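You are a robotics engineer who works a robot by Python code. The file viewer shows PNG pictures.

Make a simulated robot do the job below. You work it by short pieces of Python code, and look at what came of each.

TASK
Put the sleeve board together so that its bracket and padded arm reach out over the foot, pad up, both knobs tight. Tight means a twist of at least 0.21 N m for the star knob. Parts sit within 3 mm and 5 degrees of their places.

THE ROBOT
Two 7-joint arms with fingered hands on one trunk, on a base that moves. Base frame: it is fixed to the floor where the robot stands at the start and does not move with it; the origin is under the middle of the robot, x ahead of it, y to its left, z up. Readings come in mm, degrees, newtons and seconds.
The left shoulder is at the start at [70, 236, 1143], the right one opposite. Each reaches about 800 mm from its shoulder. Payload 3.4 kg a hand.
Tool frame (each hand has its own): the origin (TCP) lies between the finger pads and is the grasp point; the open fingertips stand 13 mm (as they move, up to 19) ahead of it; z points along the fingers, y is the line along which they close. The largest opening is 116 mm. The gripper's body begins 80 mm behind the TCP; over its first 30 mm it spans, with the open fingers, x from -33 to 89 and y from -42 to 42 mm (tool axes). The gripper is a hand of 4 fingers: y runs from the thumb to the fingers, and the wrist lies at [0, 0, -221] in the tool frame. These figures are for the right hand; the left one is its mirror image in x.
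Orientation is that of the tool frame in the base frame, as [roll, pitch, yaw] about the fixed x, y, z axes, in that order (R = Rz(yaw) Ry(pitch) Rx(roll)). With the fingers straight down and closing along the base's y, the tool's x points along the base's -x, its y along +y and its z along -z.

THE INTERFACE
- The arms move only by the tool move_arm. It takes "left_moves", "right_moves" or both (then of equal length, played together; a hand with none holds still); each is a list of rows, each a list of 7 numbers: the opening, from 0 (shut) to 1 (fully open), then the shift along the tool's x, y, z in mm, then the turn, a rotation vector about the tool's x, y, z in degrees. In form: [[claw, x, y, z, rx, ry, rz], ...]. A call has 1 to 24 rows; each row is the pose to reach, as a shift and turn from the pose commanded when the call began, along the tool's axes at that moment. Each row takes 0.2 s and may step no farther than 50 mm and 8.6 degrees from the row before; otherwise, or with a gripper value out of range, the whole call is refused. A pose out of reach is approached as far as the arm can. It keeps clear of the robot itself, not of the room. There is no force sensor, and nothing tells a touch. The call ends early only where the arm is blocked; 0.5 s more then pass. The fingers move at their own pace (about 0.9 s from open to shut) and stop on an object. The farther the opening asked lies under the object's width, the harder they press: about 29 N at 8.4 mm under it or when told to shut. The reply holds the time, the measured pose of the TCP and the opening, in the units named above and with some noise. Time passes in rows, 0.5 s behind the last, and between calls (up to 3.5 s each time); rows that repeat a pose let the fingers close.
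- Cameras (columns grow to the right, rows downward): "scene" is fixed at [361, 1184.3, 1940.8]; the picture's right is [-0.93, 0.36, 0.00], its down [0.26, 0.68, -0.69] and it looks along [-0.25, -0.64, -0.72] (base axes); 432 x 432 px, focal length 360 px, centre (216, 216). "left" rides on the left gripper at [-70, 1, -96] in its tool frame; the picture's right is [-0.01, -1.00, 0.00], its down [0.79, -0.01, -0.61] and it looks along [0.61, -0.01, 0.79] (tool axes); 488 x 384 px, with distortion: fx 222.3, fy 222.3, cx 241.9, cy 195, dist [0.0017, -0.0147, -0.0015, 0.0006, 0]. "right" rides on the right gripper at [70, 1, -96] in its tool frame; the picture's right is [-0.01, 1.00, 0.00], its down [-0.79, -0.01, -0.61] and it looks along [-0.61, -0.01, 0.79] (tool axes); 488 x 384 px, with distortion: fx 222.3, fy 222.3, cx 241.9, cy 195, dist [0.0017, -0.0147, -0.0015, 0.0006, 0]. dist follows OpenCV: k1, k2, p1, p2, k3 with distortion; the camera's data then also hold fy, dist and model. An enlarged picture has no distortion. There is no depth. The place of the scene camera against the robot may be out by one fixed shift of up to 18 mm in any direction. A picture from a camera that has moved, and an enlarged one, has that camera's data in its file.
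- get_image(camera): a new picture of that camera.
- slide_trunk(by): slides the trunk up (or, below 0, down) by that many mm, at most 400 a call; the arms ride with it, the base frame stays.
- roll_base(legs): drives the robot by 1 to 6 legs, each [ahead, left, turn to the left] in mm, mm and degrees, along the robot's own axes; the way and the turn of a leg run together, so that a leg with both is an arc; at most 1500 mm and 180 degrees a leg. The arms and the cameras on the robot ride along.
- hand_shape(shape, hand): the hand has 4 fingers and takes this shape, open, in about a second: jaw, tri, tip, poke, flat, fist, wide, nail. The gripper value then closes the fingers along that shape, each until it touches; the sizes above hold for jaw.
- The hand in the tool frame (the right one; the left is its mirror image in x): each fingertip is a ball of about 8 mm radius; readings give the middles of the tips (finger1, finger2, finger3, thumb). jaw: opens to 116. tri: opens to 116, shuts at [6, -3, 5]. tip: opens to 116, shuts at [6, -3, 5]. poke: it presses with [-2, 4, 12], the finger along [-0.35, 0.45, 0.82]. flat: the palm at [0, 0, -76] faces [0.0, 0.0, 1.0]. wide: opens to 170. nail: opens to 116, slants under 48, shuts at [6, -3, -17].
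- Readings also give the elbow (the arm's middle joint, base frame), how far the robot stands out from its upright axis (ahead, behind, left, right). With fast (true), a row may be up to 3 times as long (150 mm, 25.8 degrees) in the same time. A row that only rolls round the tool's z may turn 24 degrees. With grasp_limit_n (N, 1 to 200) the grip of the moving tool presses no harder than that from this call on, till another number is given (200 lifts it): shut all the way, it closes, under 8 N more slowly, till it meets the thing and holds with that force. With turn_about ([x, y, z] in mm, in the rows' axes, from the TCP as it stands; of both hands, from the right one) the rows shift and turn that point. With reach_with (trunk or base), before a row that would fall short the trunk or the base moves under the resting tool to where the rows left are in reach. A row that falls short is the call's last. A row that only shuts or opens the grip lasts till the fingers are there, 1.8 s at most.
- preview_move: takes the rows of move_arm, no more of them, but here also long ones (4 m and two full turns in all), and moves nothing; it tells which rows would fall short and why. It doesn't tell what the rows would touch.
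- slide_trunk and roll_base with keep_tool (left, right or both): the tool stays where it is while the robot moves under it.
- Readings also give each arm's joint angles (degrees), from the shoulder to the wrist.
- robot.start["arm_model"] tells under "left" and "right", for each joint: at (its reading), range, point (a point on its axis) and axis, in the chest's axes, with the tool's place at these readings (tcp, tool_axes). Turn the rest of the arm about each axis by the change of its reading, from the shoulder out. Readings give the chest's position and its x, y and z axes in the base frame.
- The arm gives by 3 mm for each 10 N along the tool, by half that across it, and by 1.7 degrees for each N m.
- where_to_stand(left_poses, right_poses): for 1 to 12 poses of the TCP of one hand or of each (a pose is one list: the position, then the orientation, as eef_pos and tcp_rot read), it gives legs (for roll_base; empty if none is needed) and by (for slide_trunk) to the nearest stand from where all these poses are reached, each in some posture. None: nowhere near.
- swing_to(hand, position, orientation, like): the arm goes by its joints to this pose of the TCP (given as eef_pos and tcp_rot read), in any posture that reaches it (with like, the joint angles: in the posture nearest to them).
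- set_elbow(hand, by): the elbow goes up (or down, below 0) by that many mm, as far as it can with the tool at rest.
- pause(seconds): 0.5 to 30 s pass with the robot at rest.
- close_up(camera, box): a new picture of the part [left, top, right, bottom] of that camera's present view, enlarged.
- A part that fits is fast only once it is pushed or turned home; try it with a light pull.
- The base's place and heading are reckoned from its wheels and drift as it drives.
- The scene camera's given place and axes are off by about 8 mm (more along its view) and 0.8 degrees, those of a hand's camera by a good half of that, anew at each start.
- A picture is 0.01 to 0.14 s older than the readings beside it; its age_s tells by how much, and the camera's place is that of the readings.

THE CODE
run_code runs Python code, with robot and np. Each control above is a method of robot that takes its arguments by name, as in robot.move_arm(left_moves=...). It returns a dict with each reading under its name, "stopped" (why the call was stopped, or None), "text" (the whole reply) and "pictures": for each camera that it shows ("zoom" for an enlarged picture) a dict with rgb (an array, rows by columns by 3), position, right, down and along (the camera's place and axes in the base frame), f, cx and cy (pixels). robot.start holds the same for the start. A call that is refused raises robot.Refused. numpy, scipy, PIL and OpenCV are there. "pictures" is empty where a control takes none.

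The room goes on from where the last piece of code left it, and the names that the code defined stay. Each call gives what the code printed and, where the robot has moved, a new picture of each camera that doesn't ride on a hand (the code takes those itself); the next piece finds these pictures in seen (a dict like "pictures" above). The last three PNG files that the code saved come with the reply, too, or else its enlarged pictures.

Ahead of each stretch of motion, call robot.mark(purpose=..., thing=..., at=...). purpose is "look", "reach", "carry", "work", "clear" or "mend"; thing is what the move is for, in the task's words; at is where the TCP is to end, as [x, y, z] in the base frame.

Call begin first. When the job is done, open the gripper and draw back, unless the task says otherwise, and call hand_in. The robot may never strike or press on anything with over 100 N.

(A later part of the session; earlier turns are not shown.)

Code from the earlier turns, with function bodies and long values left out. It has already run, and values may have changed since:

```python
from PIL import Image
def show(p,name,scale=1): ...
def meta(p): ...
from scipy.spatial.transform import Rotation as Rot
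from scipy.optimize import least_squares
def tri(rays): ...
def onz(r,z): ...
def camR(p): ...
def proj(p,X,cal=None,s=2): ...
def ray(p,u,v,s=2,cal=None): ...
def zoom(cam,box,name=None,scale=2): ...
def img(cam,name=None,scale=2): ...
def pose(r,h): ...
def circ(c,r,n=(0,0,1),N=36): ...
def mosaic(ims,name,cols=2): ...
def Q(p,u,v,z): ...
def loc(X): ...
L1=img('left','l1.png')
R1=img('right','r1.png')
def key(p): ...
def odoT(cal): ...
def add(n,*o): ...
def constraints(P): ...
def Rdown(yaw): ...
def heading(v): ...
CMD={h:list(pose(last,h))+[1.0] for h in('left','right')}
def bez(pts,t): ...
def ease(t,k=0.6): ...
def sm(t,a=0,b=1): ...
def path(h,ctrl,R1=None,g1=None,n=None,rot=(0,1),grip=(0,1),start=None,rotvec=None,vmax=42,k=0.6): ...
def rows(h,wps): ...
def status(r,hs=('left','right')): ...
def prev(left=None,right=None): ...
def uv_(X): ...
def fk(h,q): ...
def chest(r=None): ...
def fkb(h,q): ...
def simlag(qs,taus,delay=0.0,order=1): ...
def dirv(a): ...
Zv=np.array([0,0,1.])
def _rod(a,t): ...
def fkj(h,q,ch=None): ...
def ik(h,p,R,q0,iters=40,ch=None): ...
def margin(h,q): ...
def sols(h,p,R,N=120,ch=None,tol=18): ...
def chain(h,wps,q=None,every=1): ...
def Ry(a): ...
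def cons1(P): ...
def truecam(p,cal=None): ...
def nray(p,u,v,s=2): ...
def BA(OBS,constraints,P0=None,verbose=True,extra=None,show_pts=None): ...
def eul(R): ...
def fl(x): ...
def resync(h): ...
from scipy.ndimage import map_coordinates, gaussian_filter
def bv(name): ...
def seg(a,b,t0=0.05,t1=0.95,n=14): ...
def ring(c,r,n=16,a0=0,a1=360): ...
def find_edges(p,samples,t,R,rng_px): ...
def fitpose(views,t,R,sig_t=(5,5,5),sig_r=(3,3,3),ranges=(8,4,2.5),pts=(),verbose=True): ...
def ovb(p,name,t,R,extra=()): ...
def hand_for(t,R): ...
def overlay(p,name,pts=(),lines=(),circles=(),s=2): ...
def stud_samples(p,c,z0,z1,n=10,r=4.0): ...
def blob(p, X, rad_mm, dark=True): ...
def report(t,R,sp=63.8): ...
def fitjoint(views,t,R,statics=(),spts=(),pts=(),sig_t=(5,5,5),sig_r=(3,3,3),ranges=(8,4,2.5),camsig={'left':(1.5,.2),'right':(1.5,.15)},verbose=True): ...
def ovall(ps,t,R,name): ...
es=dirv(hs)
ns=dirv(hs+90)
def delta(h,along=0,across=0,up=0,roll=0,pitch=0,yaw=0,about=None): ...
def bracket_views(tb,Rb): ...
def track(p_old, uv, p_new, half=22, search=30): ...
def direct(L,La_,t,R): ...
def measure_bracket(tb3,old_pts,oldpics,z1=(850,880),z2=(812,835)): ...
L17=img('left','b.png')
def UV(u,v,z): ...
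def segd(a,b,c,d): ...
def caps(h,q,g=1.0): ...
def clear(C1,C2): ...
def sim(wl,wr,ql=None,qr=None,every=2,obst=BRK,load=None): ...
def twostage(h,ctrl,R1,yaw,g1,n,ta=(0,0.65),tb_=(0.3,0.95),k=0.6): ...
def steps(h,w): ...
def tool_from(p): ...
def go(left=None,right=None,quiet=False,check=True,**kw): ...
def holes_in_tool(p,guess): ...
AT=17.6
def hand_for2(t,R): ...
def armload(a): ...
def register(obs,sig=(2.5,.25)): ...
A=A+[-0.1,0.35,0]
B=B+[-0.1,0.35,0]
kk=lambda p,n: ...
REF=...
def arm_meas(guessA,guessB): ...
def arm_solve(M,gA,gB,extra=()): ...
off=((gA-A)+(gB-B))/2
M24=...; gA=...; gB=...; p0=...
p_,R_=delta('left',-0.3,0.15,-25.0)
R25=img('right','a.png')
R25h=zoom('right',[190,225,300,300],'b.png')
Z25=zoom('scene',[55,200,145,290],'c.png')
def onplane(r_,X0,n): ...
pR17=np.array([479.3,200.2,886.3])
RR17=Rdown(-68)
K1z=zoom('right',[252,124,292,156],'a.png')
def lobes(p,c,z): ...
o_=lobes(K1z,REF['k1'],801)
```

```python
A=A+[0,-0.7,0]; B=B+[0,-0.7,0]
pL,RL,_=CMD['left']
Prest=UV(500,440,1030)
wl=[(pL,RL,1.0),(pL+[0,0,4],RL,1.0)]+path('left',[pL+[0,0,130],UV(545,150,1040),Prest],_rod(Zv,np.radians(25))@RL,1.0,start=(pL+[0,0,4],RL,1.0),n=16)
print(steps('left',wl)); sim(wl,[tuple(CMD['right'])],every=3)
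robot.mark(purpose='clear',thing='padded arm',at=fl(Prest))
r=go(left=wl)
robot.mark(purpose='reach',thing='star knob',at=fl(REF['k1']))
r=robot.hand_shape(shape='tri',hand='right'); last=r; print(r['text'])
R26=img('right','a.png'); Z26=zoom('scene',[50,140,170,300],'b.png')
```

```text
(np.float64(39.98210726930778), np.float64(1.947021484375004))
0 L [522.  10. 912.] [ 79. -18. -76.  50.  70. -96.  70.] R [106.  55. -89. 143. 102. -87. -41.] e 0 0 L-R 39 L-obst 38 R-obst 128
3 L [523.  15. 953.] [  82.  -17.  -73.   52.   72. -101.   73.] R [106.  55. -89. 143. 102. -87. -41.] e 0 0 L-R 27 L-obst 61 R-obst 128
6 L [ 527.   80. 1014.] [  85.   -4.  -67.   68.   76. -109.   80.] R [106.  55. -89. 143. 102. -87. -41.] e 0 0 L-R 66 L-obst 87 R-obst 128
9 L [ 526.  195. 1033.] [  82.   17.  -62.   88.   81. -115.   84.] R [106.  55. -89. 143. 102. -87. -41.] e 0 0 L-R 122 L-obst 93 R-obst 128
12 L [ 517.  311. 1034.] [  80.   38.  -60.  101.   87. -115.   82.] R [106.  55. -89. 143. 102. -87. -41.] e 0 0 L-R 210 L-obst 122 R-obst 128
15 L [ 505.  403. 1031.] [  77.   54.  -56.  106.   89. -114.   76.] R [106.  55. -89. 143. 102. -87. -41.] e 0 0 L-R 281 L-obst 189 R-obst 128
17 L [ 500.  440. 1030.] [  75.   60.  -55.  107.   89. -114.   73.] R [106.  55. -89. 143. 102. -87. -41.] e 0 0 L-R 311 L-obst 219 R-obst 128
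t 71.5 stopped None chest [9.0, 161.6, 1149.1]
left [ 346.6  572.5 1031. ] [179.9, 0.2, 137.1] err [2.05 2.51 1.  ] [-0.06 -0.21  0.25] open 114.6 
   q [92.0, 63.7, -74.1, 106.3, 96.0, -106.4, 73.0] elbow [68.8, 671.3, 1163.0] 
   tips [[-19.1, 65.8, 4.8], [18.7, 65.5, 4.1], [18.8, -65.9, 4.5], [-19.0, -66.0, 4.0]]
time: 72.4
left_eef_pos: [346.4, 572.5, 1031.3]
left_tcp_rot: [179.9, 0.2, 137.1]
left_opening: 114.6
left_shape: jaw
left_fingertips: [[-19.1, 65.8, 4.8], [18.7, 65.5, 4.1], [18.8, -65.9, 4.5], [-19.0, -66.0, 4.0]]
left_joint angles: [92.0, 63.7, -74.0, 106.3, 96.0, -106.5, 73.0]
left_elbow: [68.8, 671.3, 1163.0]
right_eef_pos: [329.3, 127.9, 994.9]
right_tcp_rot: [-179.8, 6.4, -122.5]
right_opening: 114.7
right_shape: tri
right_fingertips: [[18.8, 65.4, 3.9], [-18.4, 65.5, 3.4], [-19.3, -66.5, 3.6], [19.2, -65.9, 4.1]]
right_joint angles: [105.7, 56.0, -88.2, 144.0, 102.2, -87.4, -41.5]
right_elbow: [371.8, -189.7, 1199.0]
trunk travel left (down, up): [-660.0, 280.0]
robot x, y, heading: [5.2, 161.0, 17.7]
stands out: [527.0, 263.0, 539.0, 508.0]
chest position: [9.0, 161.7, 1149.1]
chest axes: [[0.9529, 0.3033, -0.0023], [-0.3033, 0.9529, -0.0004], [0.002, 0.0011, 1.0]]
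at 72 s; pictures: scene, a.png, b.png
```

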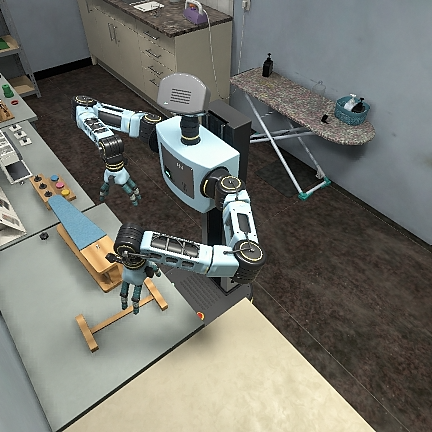

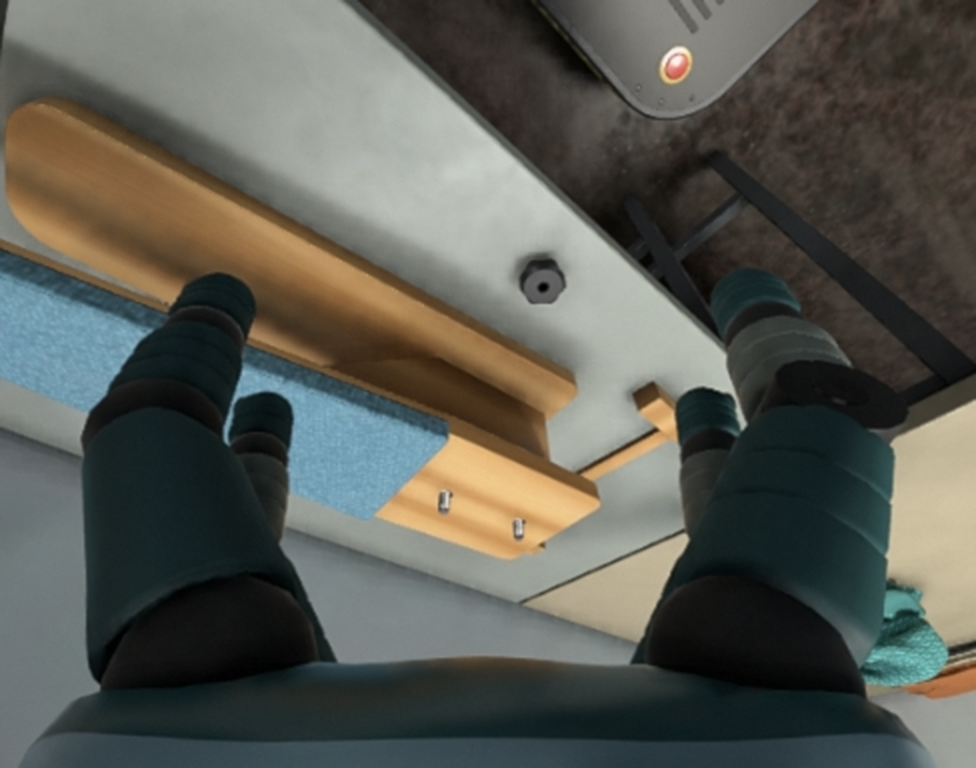

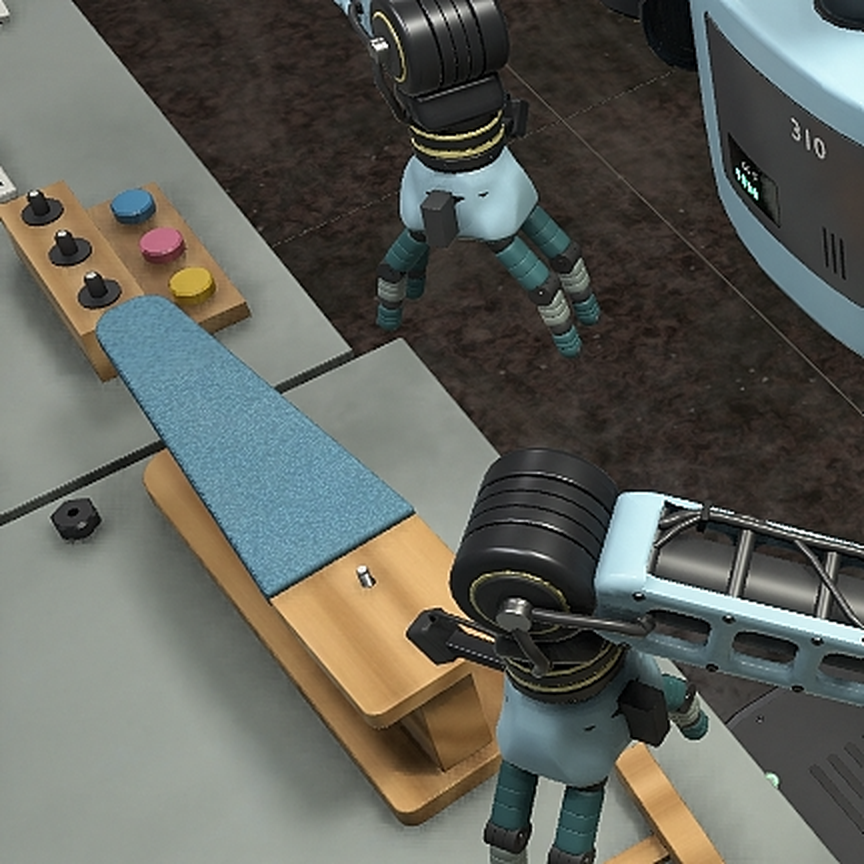

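```python
CMD['right'][2]=1.0
Pk=UV(380,108,890)
wr=path('right',[UV(375,100,970),Pk],Rdown(235),0.42,n=8,k=0.8,grip=(0,0.8))
wl=path('left',[UV(440,460,970)],n=8)
sim(wl,wr,every=3)
robot.mark(purpose='reach',thing='star knob',at=fl(REF['k1']))
r=go(left=wl,right=wr)
R27=img('right','a.png'); Z27=zoom('scene',[80,190,170,280],'b.png')
```

```text
0 L [ 495.  442. 1025.] [  91.   65.  -74.  108.   96. -106.   73.] R [105.  53. -89. 142. 102. -87. -40.] e 0 0 L-R 303 L-obst 220 R-obst 125
3 L [ 470.  450. 1000.] [  89.   71.  -75.  115.   95. -102.   74.] R [102.  38. -94. 133.  96. -85. -34.] e 0 0 L-R 247 L-obst 223 R-obst 95
6 L [445. 458. 975.] [ 86.  78. -76. 122.  94. -98.  74.] R [  96.   30. -100.  125.   89.  -81.  -32.] e 0 0 L-R 222 L-obst 229 R-obst 66
7 L [440. 460. 970.] [ 85.  79. -77. 123.  94. -98.  74.] R [  95.   29. -101.  124.   88.  -80.  -32.] e 0 0 L-R 222 L-obst 231 R-obst 62
t 74.9 stopped None chest [7.9, 161.8, 1152.4]
left [280.4 570.7 969.9] [-180.0, 0.3, 137.1] err [-0.91 -0.32 -0.1 ] [-0.2  -0.22  0.25] open 114.6 
   q [84.0, 79.2, -76.0, 123.9, 93.6, -97.1, 74.2] elbow [-3.4, 683.5, 1154.4] 
   tips [[-19.1, 65.8, 4.8], [18.7, 65.5, 4.1], [18.8, -65.9, 4.5], [-19.0, -66.0, 4.0]]
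right [328.9 218.9 890.3] [-180.0, -0.1, -125.0] err [-1.04  1.63  0.3 ] [-0.08  0.06  0.  ] open 48.3 
   q [93.6, 28.9, -101.1, 124.4, 87.2, -80.4, -31.9] elbow [417.9, -70.1, 1162.3] 
   tips [[18.8, 32.6, 4.0], [-19.3, 31.9, 5.3], [-19.7, -32.1, 4.9], [18.9, -32.3, 3.7]]
at 75 s; pictures: scene, a.png, b.png
```

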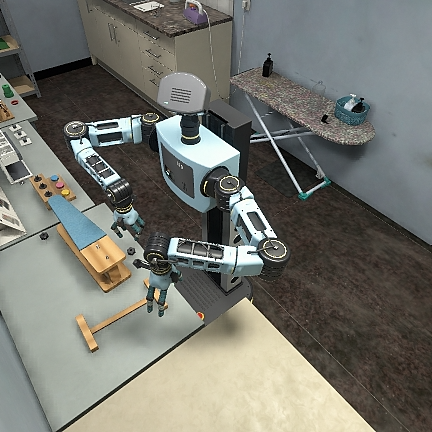

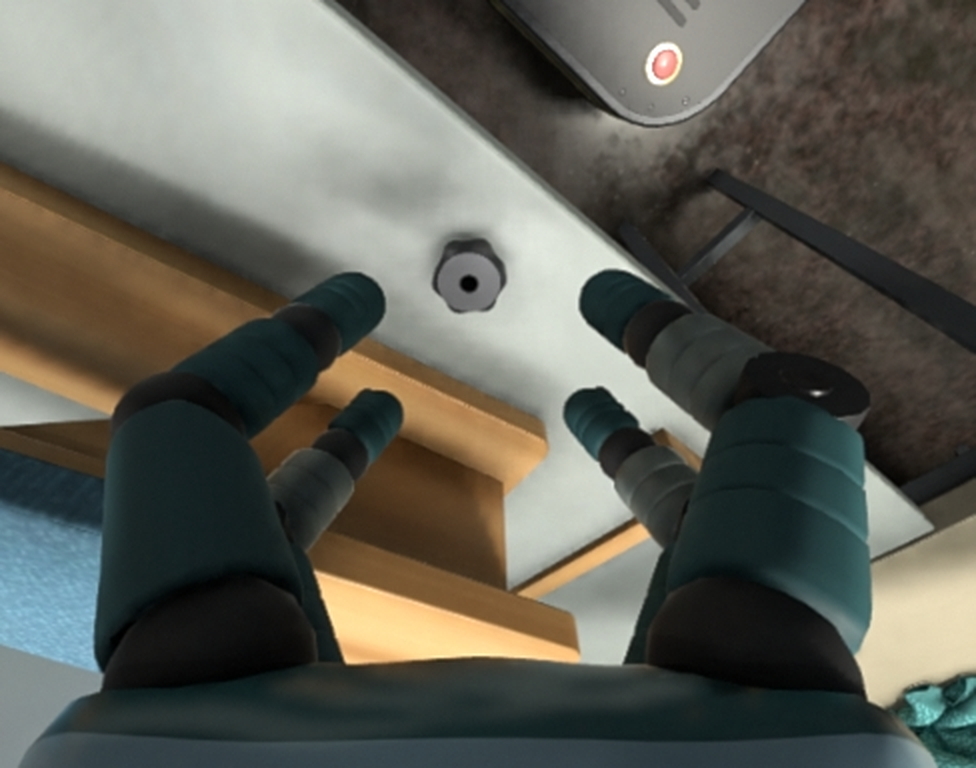

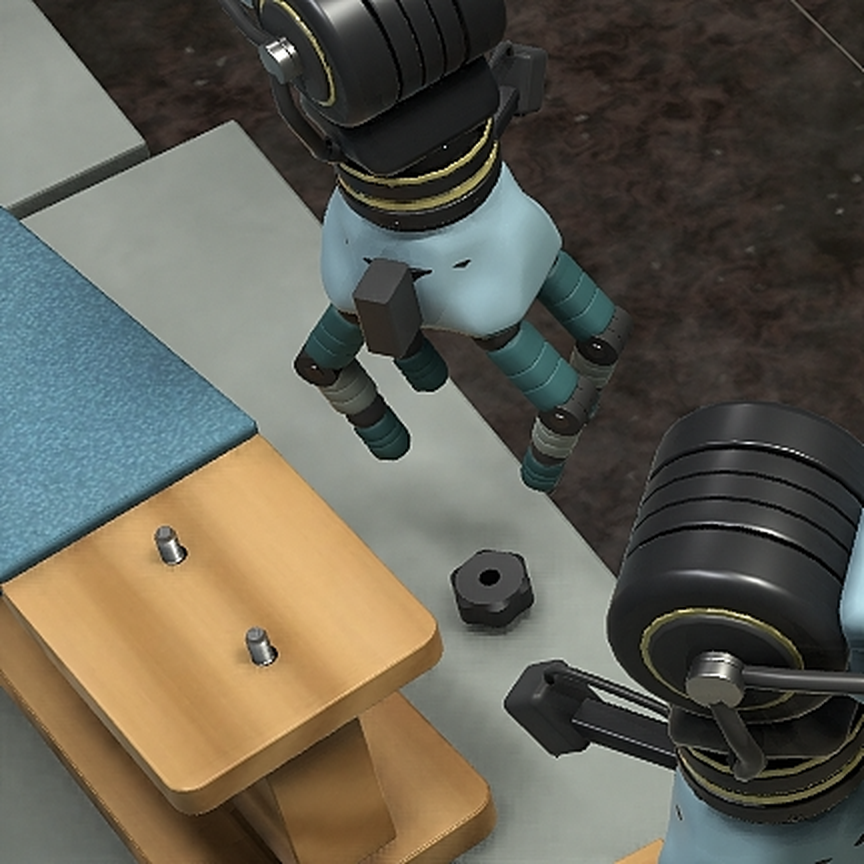

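```python
Kz=zoom('right',[210,115,260,160])
kp=onz(ray(Kz,*blob(Kz,Q(R27,469,284,802.84),4.3)),802.84); pt,Rt=tool_from(Kz); print(kp,pt,kp-REF['k1'],pt-CMD['right'][0])
corr=CMD['right'][0]-pt; print(corr)
K1=kp+corr*[1,1,0]; ku,kv,_=uv_(K1); zoff=corr[2]
p0,R0_,g0=CMD['right']; Rk=Rdown(271)
wa=path('right',[UV(368,kv,880),UV(372,kv,848),UV(ku-3,kv,832),UV(ku,kv,826+zoff)],Rk,0.3,n=11,rot=(0,0.7),grip=(0,0.6),k=0.6)
EDGE=[(UV(457.3+10+0.065*(89.5-v),v,908),UV(457.3+10+0.065*(89.5-v2),v2,908),10) for v,v2 in((0,60),(60,120),(120,210))]
def hand_edge(p,R,g):
    W=lambda *x:p+R@np.array(x,float); C=[(W(-45,0,-98),W(-45,0,-120),12)]
    for x in(-19,19):
        for sy in(-1,1): C+=[(W(x,sy*30,-76),W(x,sy*60,-42),12),(W(x,sy*60,-42),W(x,sy*(8+58*g),5),10),(W(x,sy*28,-85),W(x,sy*20,-120),14)]
    return clear(C,EDGE)
print([(np.round(uv_(p)[[0,2]]).tolist(),round(hand_edge(p,R,g))) for p,R,g in wa])
```

```text
[342.76 227.81 802.84] [329.85 220.23 890.42] [0.61 0.15 0.  ] [-0.09  2.96  0.42]
[ 0.09 -2.96 -0.42]
[([378.0, 887.0], 21), ([375.0, 883.0], 18), ([374.0, 876.0], 14), ([374.0, 869.0], 11), ([376.0, 860.0], 8), ([378.0, 852.0], 7), ([382.0, 845.0], 8), ([386.0, 838.0], 9), ([389.0, 833.0], 10), ([393.0, 829.0], 10), ([395.0, 826.0], 10)]
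at 75 s; pictures: 233_zoom.png
```

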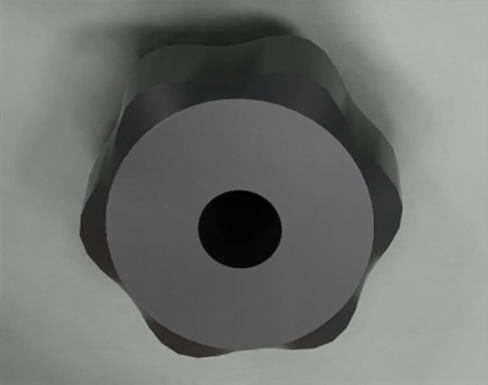

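```python
wa=path('right',[UV(360,kv,882),UV(366,kv,843),UV(ku-5,kv,830),UV(ku,kv,826+zoff)],Rk,0.3,n=11,rot=(0,0.7),grip=(0,0.6),k=0.6)
print([round(hand_edge(p,R,g)) for p,R,g in wa])
r=go(right=wa)
R28=img('right','a.png')
def knob_in_tool(guess,ztop=None,name=None,half=36):
    Rf=img('right'); pt,Rt=tool_from(Rf); c=proj(Rf,pt+Rt@guess,s=1)
    p=zoom('right',[c[0]-half*1.27,c[1]-half,c[0]+half*1.27,c[1]+half],name)
    return p,pt,Rt
Kz,pt,Rt=knob_in_tool(np.array([0,0,23.]),name='b.png',half=40)
kp=onz(ray(Kz,*blob(Kz,onz(ray(Kz,488,385),802.84),4.3)),802.84); print(kp,Rt.T@(kp-pt))
```

```text
[22, 21, 19, 16, 13, 12, 12, 13, 12, 11, 10]
t 77.6 stopped None chest [7.9, 162.3, 1153.5]
right [342.5 224.9 824.7] [180.0, 0.2, -89.0] err [-0.35  0.05 -0.88] [0.2 0.  0. ] open 34.4 
   q [88.5, 26.2, -108.7, 117.9, 79.3, -73.4, -69.9] elbow [417.4, -54.1, 1137.3] 
   tips [[18.4, 24.3, 3.4], [-19.1, 25.6, 4.9], [-18.4, -24.2, 4.4], [18.3, -24.7, 4.9]]
Traceback (most recent call last):
  File "code72", line 10, in <module>
    Kz,pt,Rt=knob_in_tool(np.array([0,0,23.]),name='b.png',half=40)
             ~~~~~~~~~~~~^^^^^^^^^^^^^^^^^^^^^^^^^^^^^^^^^^^^^^^^^^
  File "code72", line 7, in knob_in_tool
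    Rf=img('right'); pt,Rt=tool_from(Rf); c=proj(Rf,pt+Rt@guess,s=1)
                           ~~~~~~~~~^^^^
  File "code58", line 6, in tool_from
    o,Rc=truecam(p); t,Rm=MOUNT[p['cam']]; R=Rc@Rm.T; return o-R@t,R
         ~~~~~~~^^^
  File "code28", line 13, in truecam
    k='odo' if p['_k'] in K0 else 'odo2' if p['_k'] in K1 else None
                                            ^^^^^^^^^^^^^
ValueError: operands could not be broadcast together with shapes (3,) (4,)
at 78 s; pictures: scene, a.png
```

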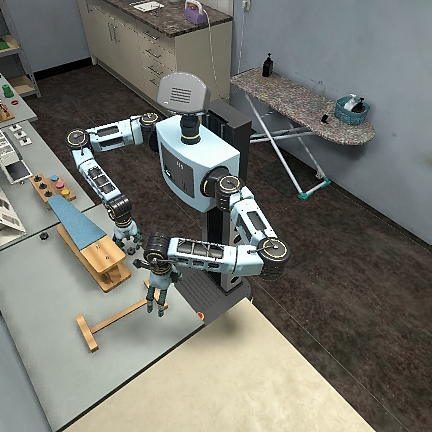

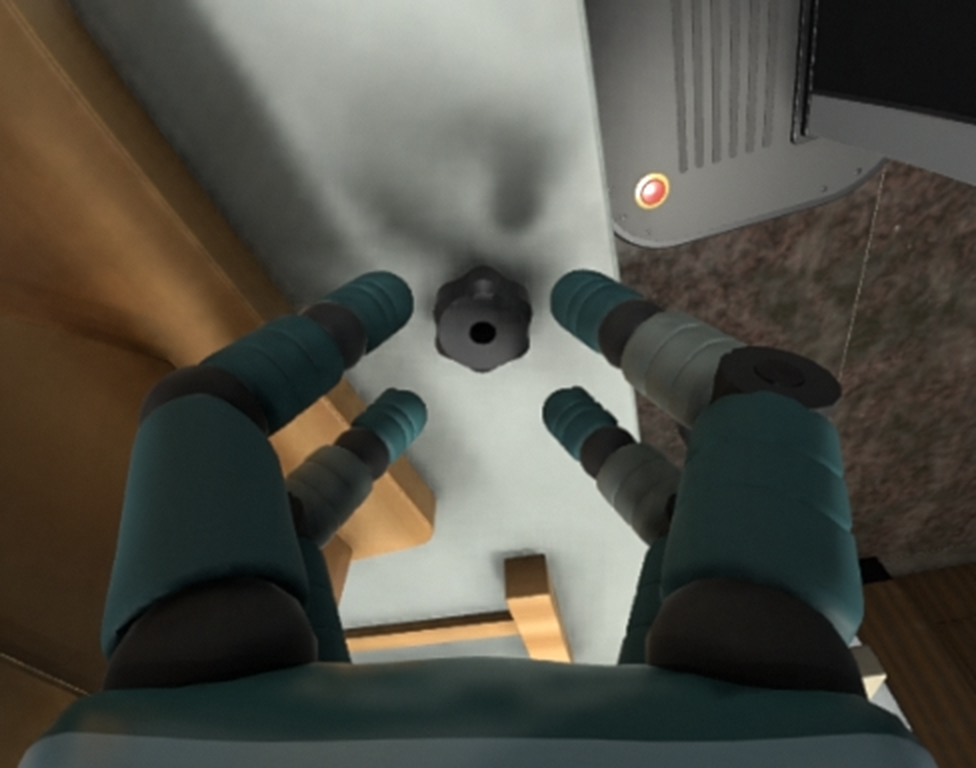

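```python
K1pos=K1.copy(); K1={key(L1),key(R1)}
Kz,pt,Rt=knob_in_tool(np.array([0,0,23.]),name='b.png',half=40)
kp=onz(ray(Kz,*blob(Kz,onz(ray(Kz,488,385),802.84),4.3)),802.84); print(kp,Rt.T@(kp-pt))
def fit_rings(p,c,radii,R=np.eye(3),free_z=False,free_r=True,ranges=(7,4,2.5),tilt=False):
    x=np.r_[0,0,0,np.zeros(len(radii)),0,0]
    for rp in ranges:
        RR=lambda x:Rot.from_rotvec(np.radians([x[-2],x[-1],0])).as_matrix()@R
        E=[find_edges(p,ring([0,0,0],r_+x[3+i],36),c+x[:3],RR(x),rp) for i,r_ in enumerate(radii)]
        E=[(np.array([e[0]/np.linalg.norm(e[0]) for e in es_]),np.array([e[1] for e in es_]),np.array([e[2] for e in es_])) for es_ in E]
        def res(x):
            return np.concatenate([((proj(p,(X*(radii[i]+x[3+i]))@RR(x).T+c+x[:3],s=1)-m)*n).sum(1)/0.4 for i,(X,m,n) in enumerate(E)]+[[x[2]/(5 if free_z else 0.001)],x[3:-2]/(1 if free_r else 0.001),x[-2:]/(5 if tilt else 0.001)])
        s=least_squares(res,x,loss='cauchy',f_scale=1.5); x=s.x
    return c+x[:3],np.array(radii)+x[3:-2],x[-2:],float(np.median(np.abs(res(x)))*0.4)
o_=fit_rings(Kz,kp,[4.35,13.9]); print(o_,Rt.T@(o_[0]-pt)); KR=o_[1]
print(fit_rings(K1z,REF['k1'],[4.35,13.9]))
```

```text
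[343.45 226.44 802.84] [-0.82  0.12 23.01]
(array([343.67, 226.91, 802.84]), array([ 4.33, 13.92]), array([0., 0.]), 0.048292375845274974) [-1.28 -0.11 23.01]
(array([341.91, 227.77, 802.84]), array([ 4.36, 13.99]), array([ 0., -0.]), 0.07426133124858841)
at 78 s; pictures: b.png
```

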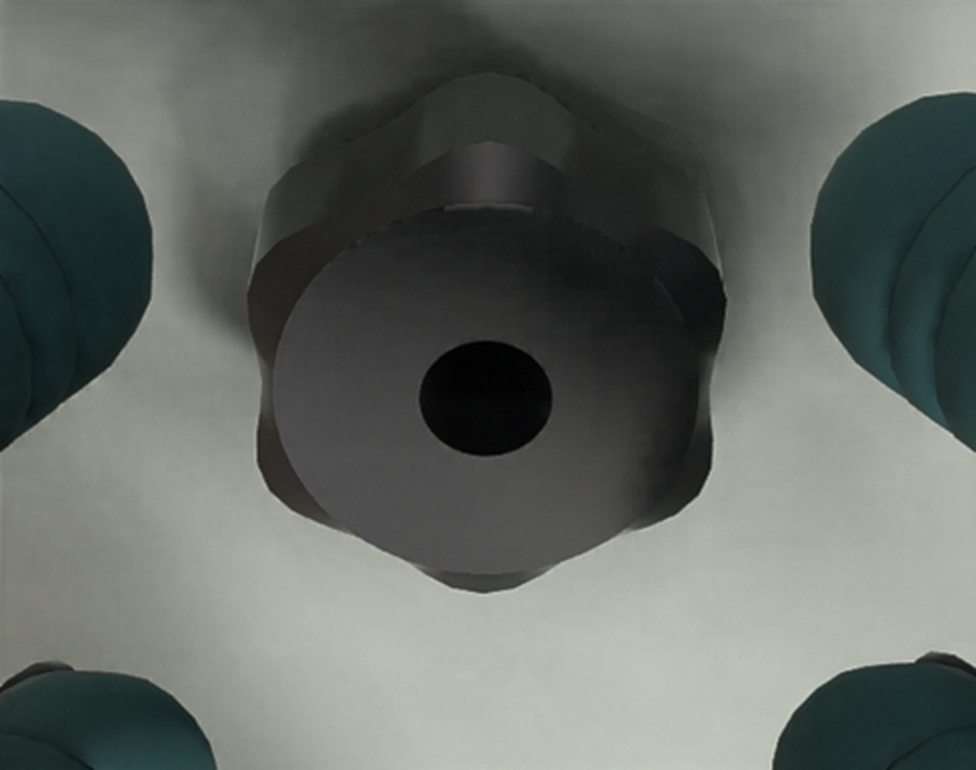

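```python
p0,R0_,_=CMD['right']; Pg=p0+R0_@[-1.2,0,25.2]
w=path('right',[Pg],None,0.26,n=4,k=0.8)+[(Pg,R0_,0.0),(Pg,R0_,0.0)]
r=go(right=w)
Kz,pt,Rt=knob_in_tool(np.array([0,0,-2.]),name='b.png',half=48)
kp=onz(ray(Kz,*blob(Kz,onz(ray(Kz,488,385),802.84),4.3)),802.84)
o_=fit_rings(Kz,kp,[4.35,13.95],free_z=True,free_r=False); print(o_,Rt.T@(o_[0]-pt))
R29=img('right','a.png')
```

```text
t 80.7 stopped None chest [7.8, 162.4, 1153.5]
right [343.6 227.9 799.9] [180.0, 0.1, -89.0] err [ 0.77  1.85 -0.48] [0.1 0.  0. ] open 9.1 
   q [85.7, 25.0, -110.7, 115.2, 76.1, -71.3, -70.1] elbow [420.4, -51.1, 1126.0] 
   tips [[19.3, 4.4, 1.1], [-18.6, 1.2, -1.2], [-19.4, -5.1, 1.1], [21.5, -6.0, 1.2]]
(array([349.85, 224.25, 808.47]), array([ 4.35, 13.95]), array([0., 0.]), 0.34816519039926286) [ 3.68 -5.32 -8.66]
at 81 s; pictures: scene, b.png, a.png
```

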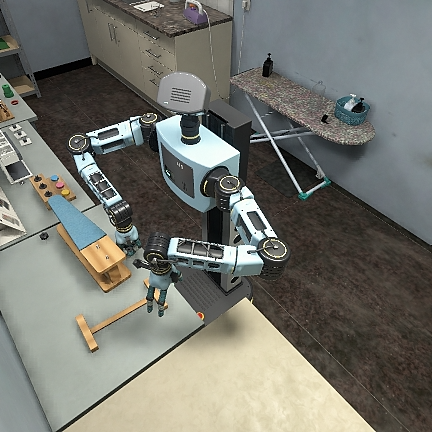

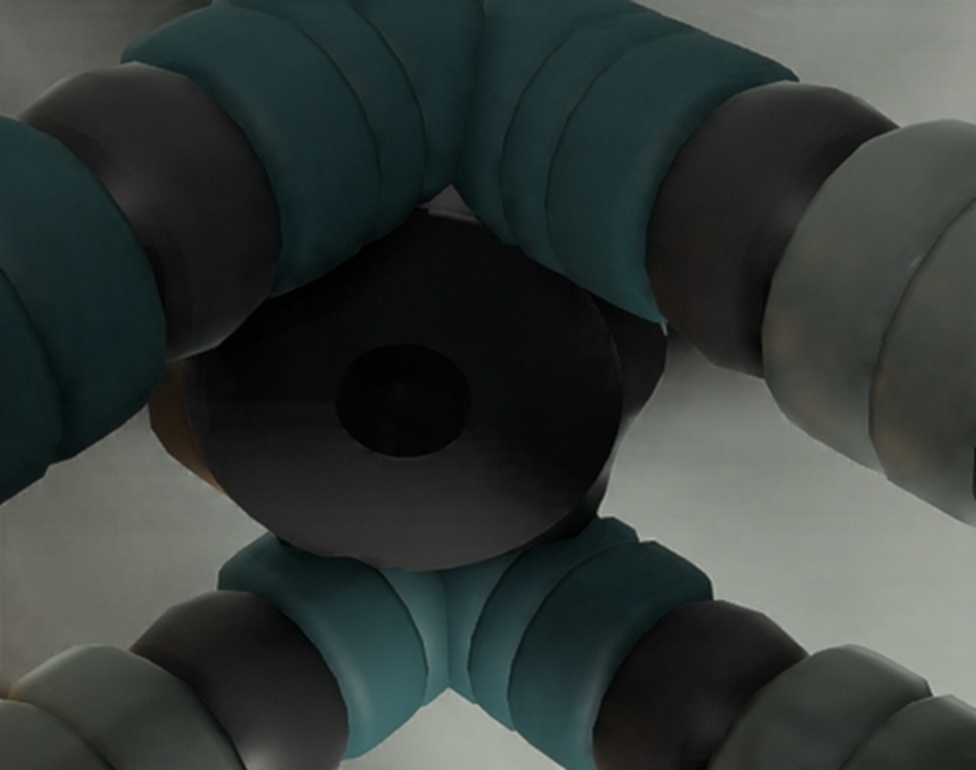

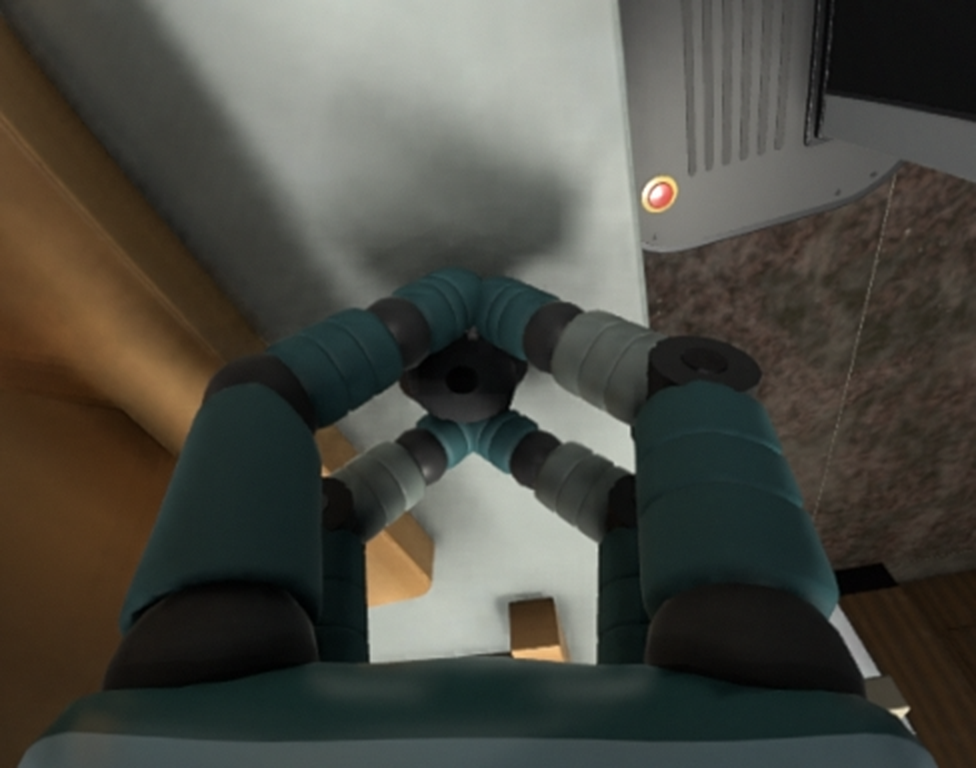

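```python
def boost(p,name,gam=0.5,s=2):
    a=(255*(p['rgb']/255.)**gam).astype(np.uint8); Image.fromarray(a).resize((a.shape[1]*s,a.shape[0]*s),Image.LANCZOS).save(name)
boost(Kz,'a.png')
Z29=zoom('scene',[112,228,150,266]); boost(Z29,'b.png',0.7)
for z in(802.84,805,808): 
    c=Q(Kz,403,400,z); print(z,Rt.T@(c-pt),np.linalg.norm(Q(Kz,336,400,z)-Q(Kz,471,400,z)),np.linalg.norm(Q(Kz,403,343,z)-Q(Kz,403,457,z)),np.linalg.norm(Q(Kz,186,400,z)-Q(Kz,622,400,z)))
```

```text
802.84 [-0.29 -5.7  -3.03] 8.994029143884331 9.438516753900943 29.047437273884125
805 [ 1.3  -5.56 -5.19] 8.79121440155501 9.225678846352508 28.392419549148784
808 [ 3.51 -5.37 -8.19] 8.509527259430884 8.930070641424177 27.4826727092385
at 81 s; pictures: a.png, b.png
```

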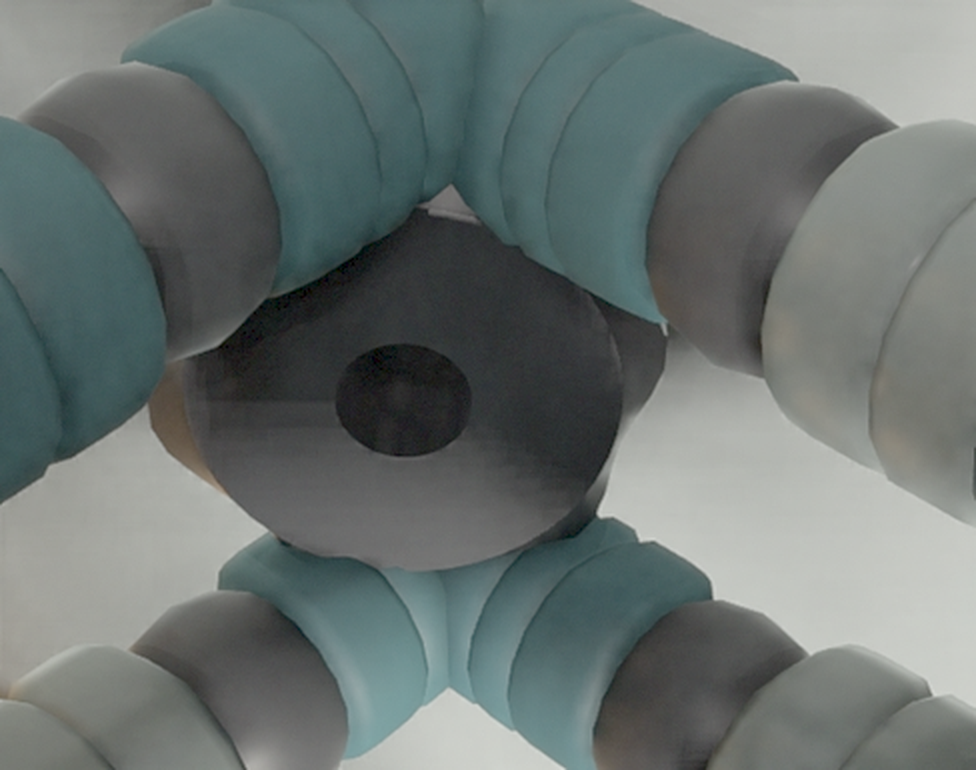

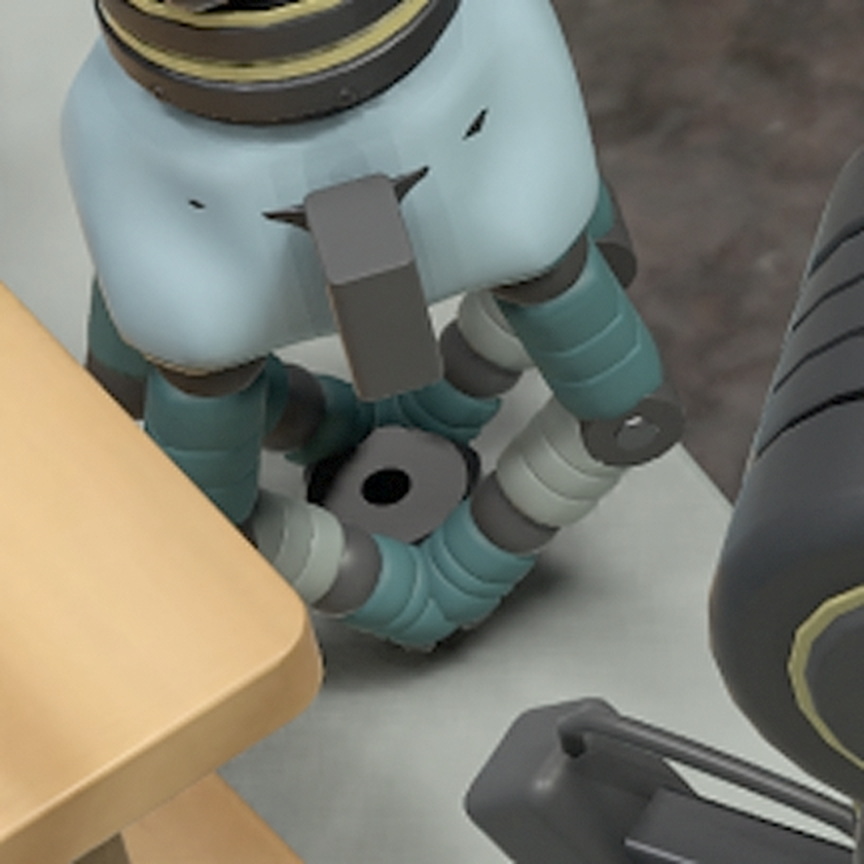

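```python
robot.mark(purpose='mend',thing='star knob',at=fl(Pg))
r=go(right=[(Pg,R0_,0.1),(Pg,R0_,0.2),(Pg,R0_,0.3)])
Kz,pt,Rt=knob_in_tool(np.array([0,0,-2.]),half=48); boost(Kz,'a.png',0.6)
```

```text
t 82.6 stopped None chest [7.9, 162.4, 1153.5]
right [343.7 227.8 799.9] [180.0, 0.1, -89.0] err [ 0.87  1.75 -0.48] [0.1 0.  0. ] open 23.5 
   q [85.7, 25.0, -110.7, 115.2, 76.1, -71.3, -70.1] elbow [420.4, -51.1, 1126.0] 
   tips [[18.7, 1.4, -2.3], [-19.1, -0.2, -5.3], [-18.9, -9.5, -0.6], [19.8, -10.8, -1.7]]
at 83 s; pictures: scene, a.png
```

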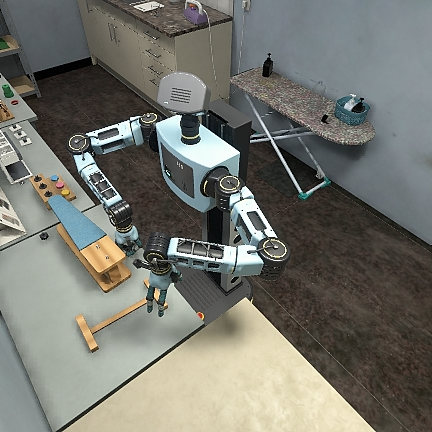

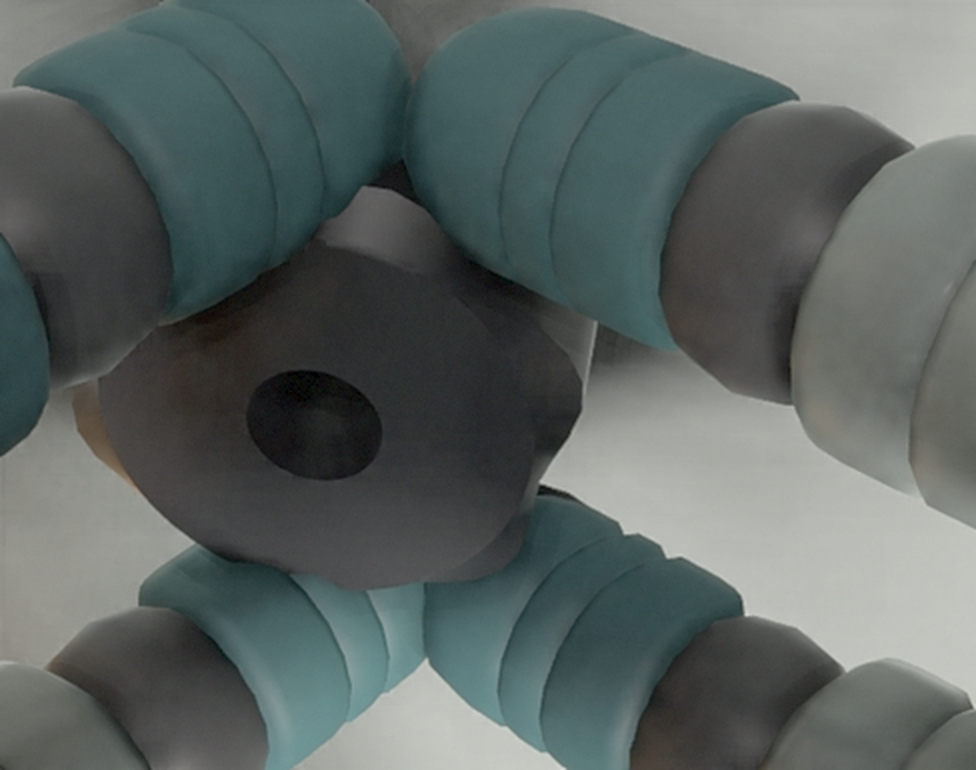

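```python
r=robot.pause(seconds=0.5); last=r; status(r,['right'])
Kz,pt,Rt=knob_in_tool(np.array([0,0,-2.]),half=70); boost(Kz,'a.png',0.6)
Z30=zoom('scene',[112,228,150,266]); boost(Z30,'b.png',0.7)
```

```text
t 83.1 stopped None chest [7.9, 162.4, 1153.5]
right [343.6 227.8 799.9] [180.0, 0.1, -89.0] err [ 0.77  1.75 -0.48] [0.1 0.  0. ] open 17.8 
   q [85.7, 25.0, -110.7, 115.2, 76.1, -71.3, -70.1] elbow [420.4, -51.1, 1126.0] 
   tips [[18.8, 7.7, 2.0], [-19.5, 6.3, 1.5], [-19.3, -13.4, 3.5], [20.1, -15.1, 2.9]]
at 83 s; pictures: scene, a.png, b.png
```

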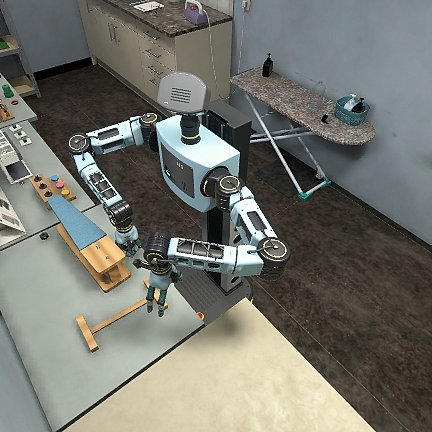

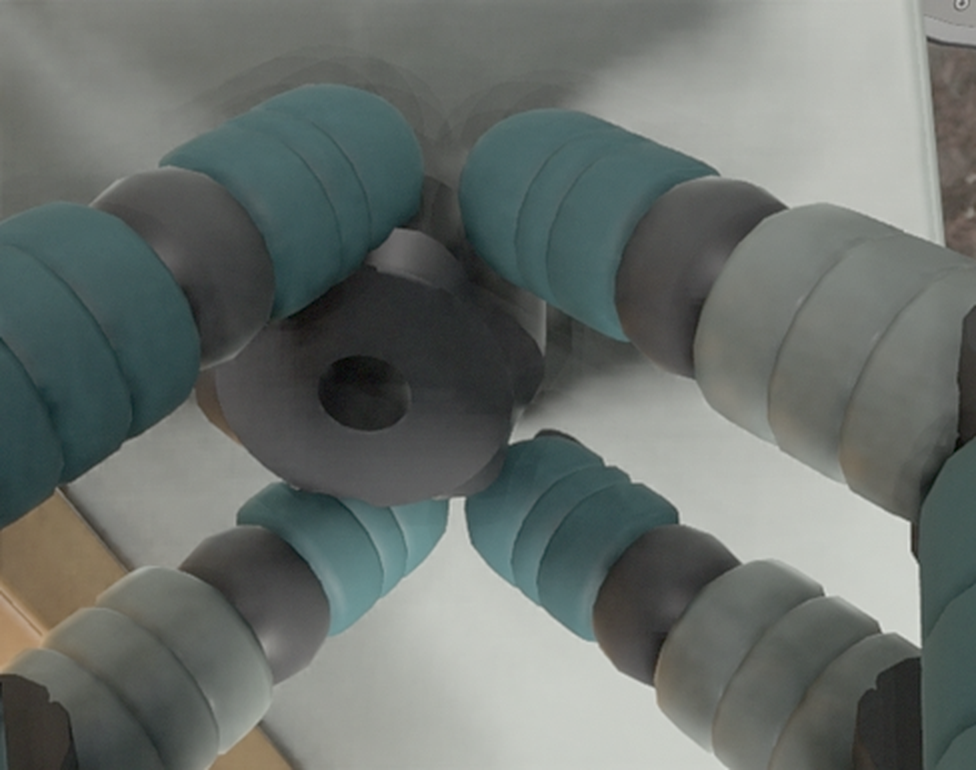

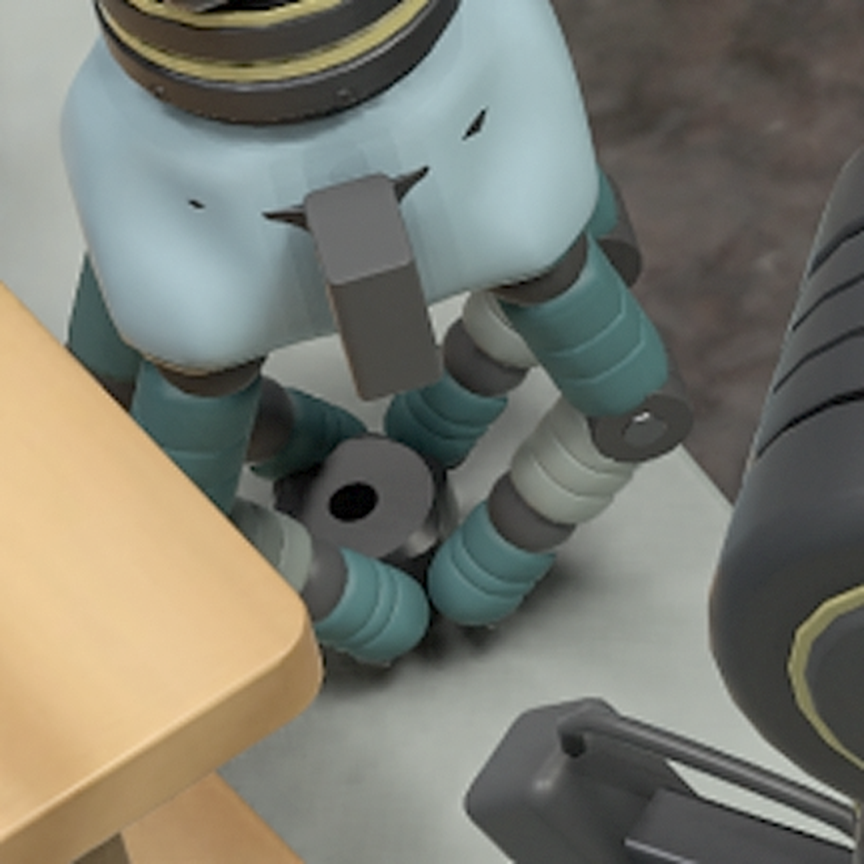

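```python
r=robot.pause(seconds=1.5); last=r; status(r,['right'])
Kz,pt,Rt=knob_in_tool(np.array([0,0,-2.]),half=70); boost(Kz,'a.png',0.6)
```

```text
t 84.6 stopped None chest [7.8, 162.4, 1153.5]
right [343.6 227.8 799.9] [180.0, 0.1, -89.0] err [ 0.77  1.75 -0.48] [0.1 0.  0. ] open 20.9 
   q [85.7, 25.0, -110.7, 115.2, 76.1, -71.3, -70.1] elbow [420.4, -51.1, 1126.0] 
   tips [[19.1, 15.9, 4.5], [-19.0, 15.4, 5.0], [-19.1, -21.5, 4.5], [21.1, -20.2, 5.1]]
at 85 s; pictures: scene, a.png
```

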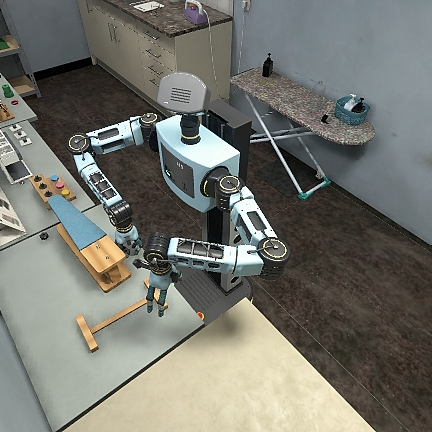

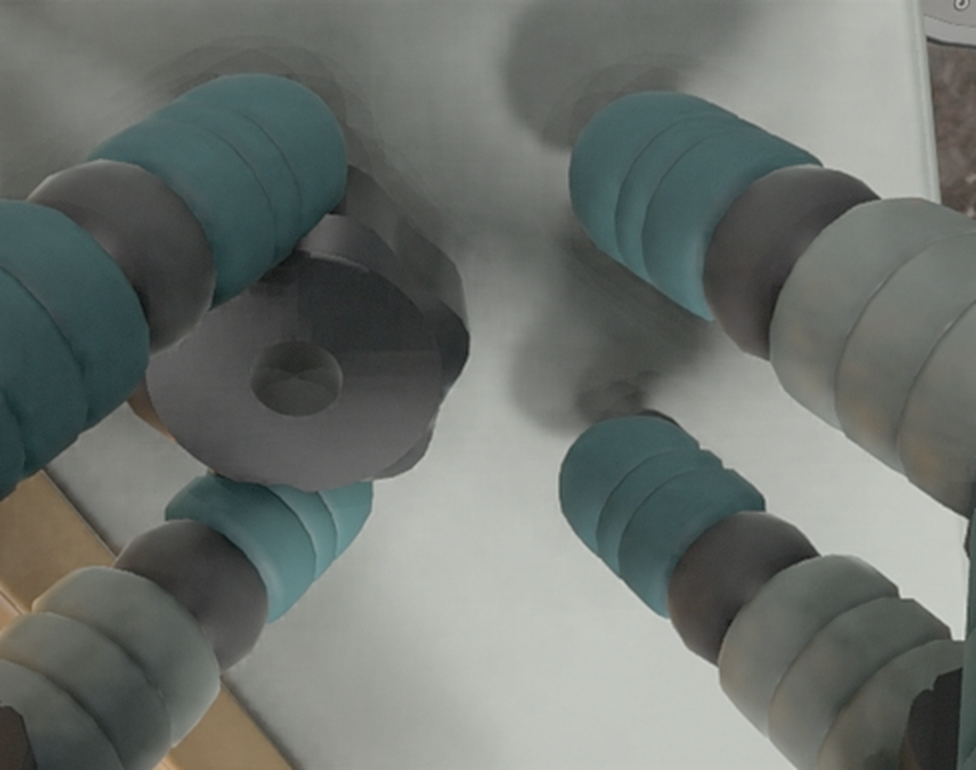

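```python
def knob_pose(p,uv,z0,a_range=(0,360),tilt0=(0,0),r_pts=None):
    c0=onz(ray(p,*uv),z0); x=np.r_[0,0,0,tilt0]
    RR=lambda x:Rot.from_rotvec(np.radians([x[3],x[4],0])).as_matrix()
    def res(x):
        n=RR(x)[:,2]; c=c0+x[:3]; out=[]
        for rad,uvs in r_pts:
            for u,v in uvs: out.append((np.linalg.norm(onplane(ray(p,u,v),c,n)-c)-rad)/0.1)
        return np.r_[out,x[2]/4,x[3:]/40]
    s=least_squares(res,x,loss='soft_l1'); print('res',np.round(res(s.x)[:-3]*0.1,2)); return c0+s.x[:3],RR(s.x)[:,2]
c,n=knob_pose(Kz,(296,378),805,r_pts=[(13.95,[(148,372),(165,421),(215,472),(300,491),(370,480),(418,440),(441,380),(428,320),(385,274),(335,255),(300,250)]),(4.35,[(251,377),(343,379),(295,340),(298,416)])],tilt0=(0,15))
print(c,n,'tool',Rt.T@(c-pt),Rt.T@n,'tilt',np.degrees(np.arccos(n[2])),'pt',pt)
base=c-18.8*n; print('hub centre',base,'lowest hub edge',base[2]-9*np.sqrt(1-n[2]**2))
Z31=zoom('scene',[112,228,150,266]); boost(Z31,'b.png',0.7)
overlay(Kz,'a.png',circles=[circ(c,13.95,n),circ(c,4.35,n),circ(base,9,n)])
```

```text
res [ 0.03 -0.19  0.11 -0.18  0.34 -0.01 -0.1   0.06  0.18 -0.06 -0.08  0.06 -0.01  0.04  0.  ]
[362.89 226.33 802.85] [-0.1  -0.04  0.99] tool [  1.76 -18.38  -3.04] [ 0.04  0.1  -0.99] tilt 6.046847245793653 pt [344.49 227.85 799.8 ]
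hub centre [364.74 227.02 784.16] lowest hub edge 783.2113426638174
at 85 s; pictures: b.png, a.png
```

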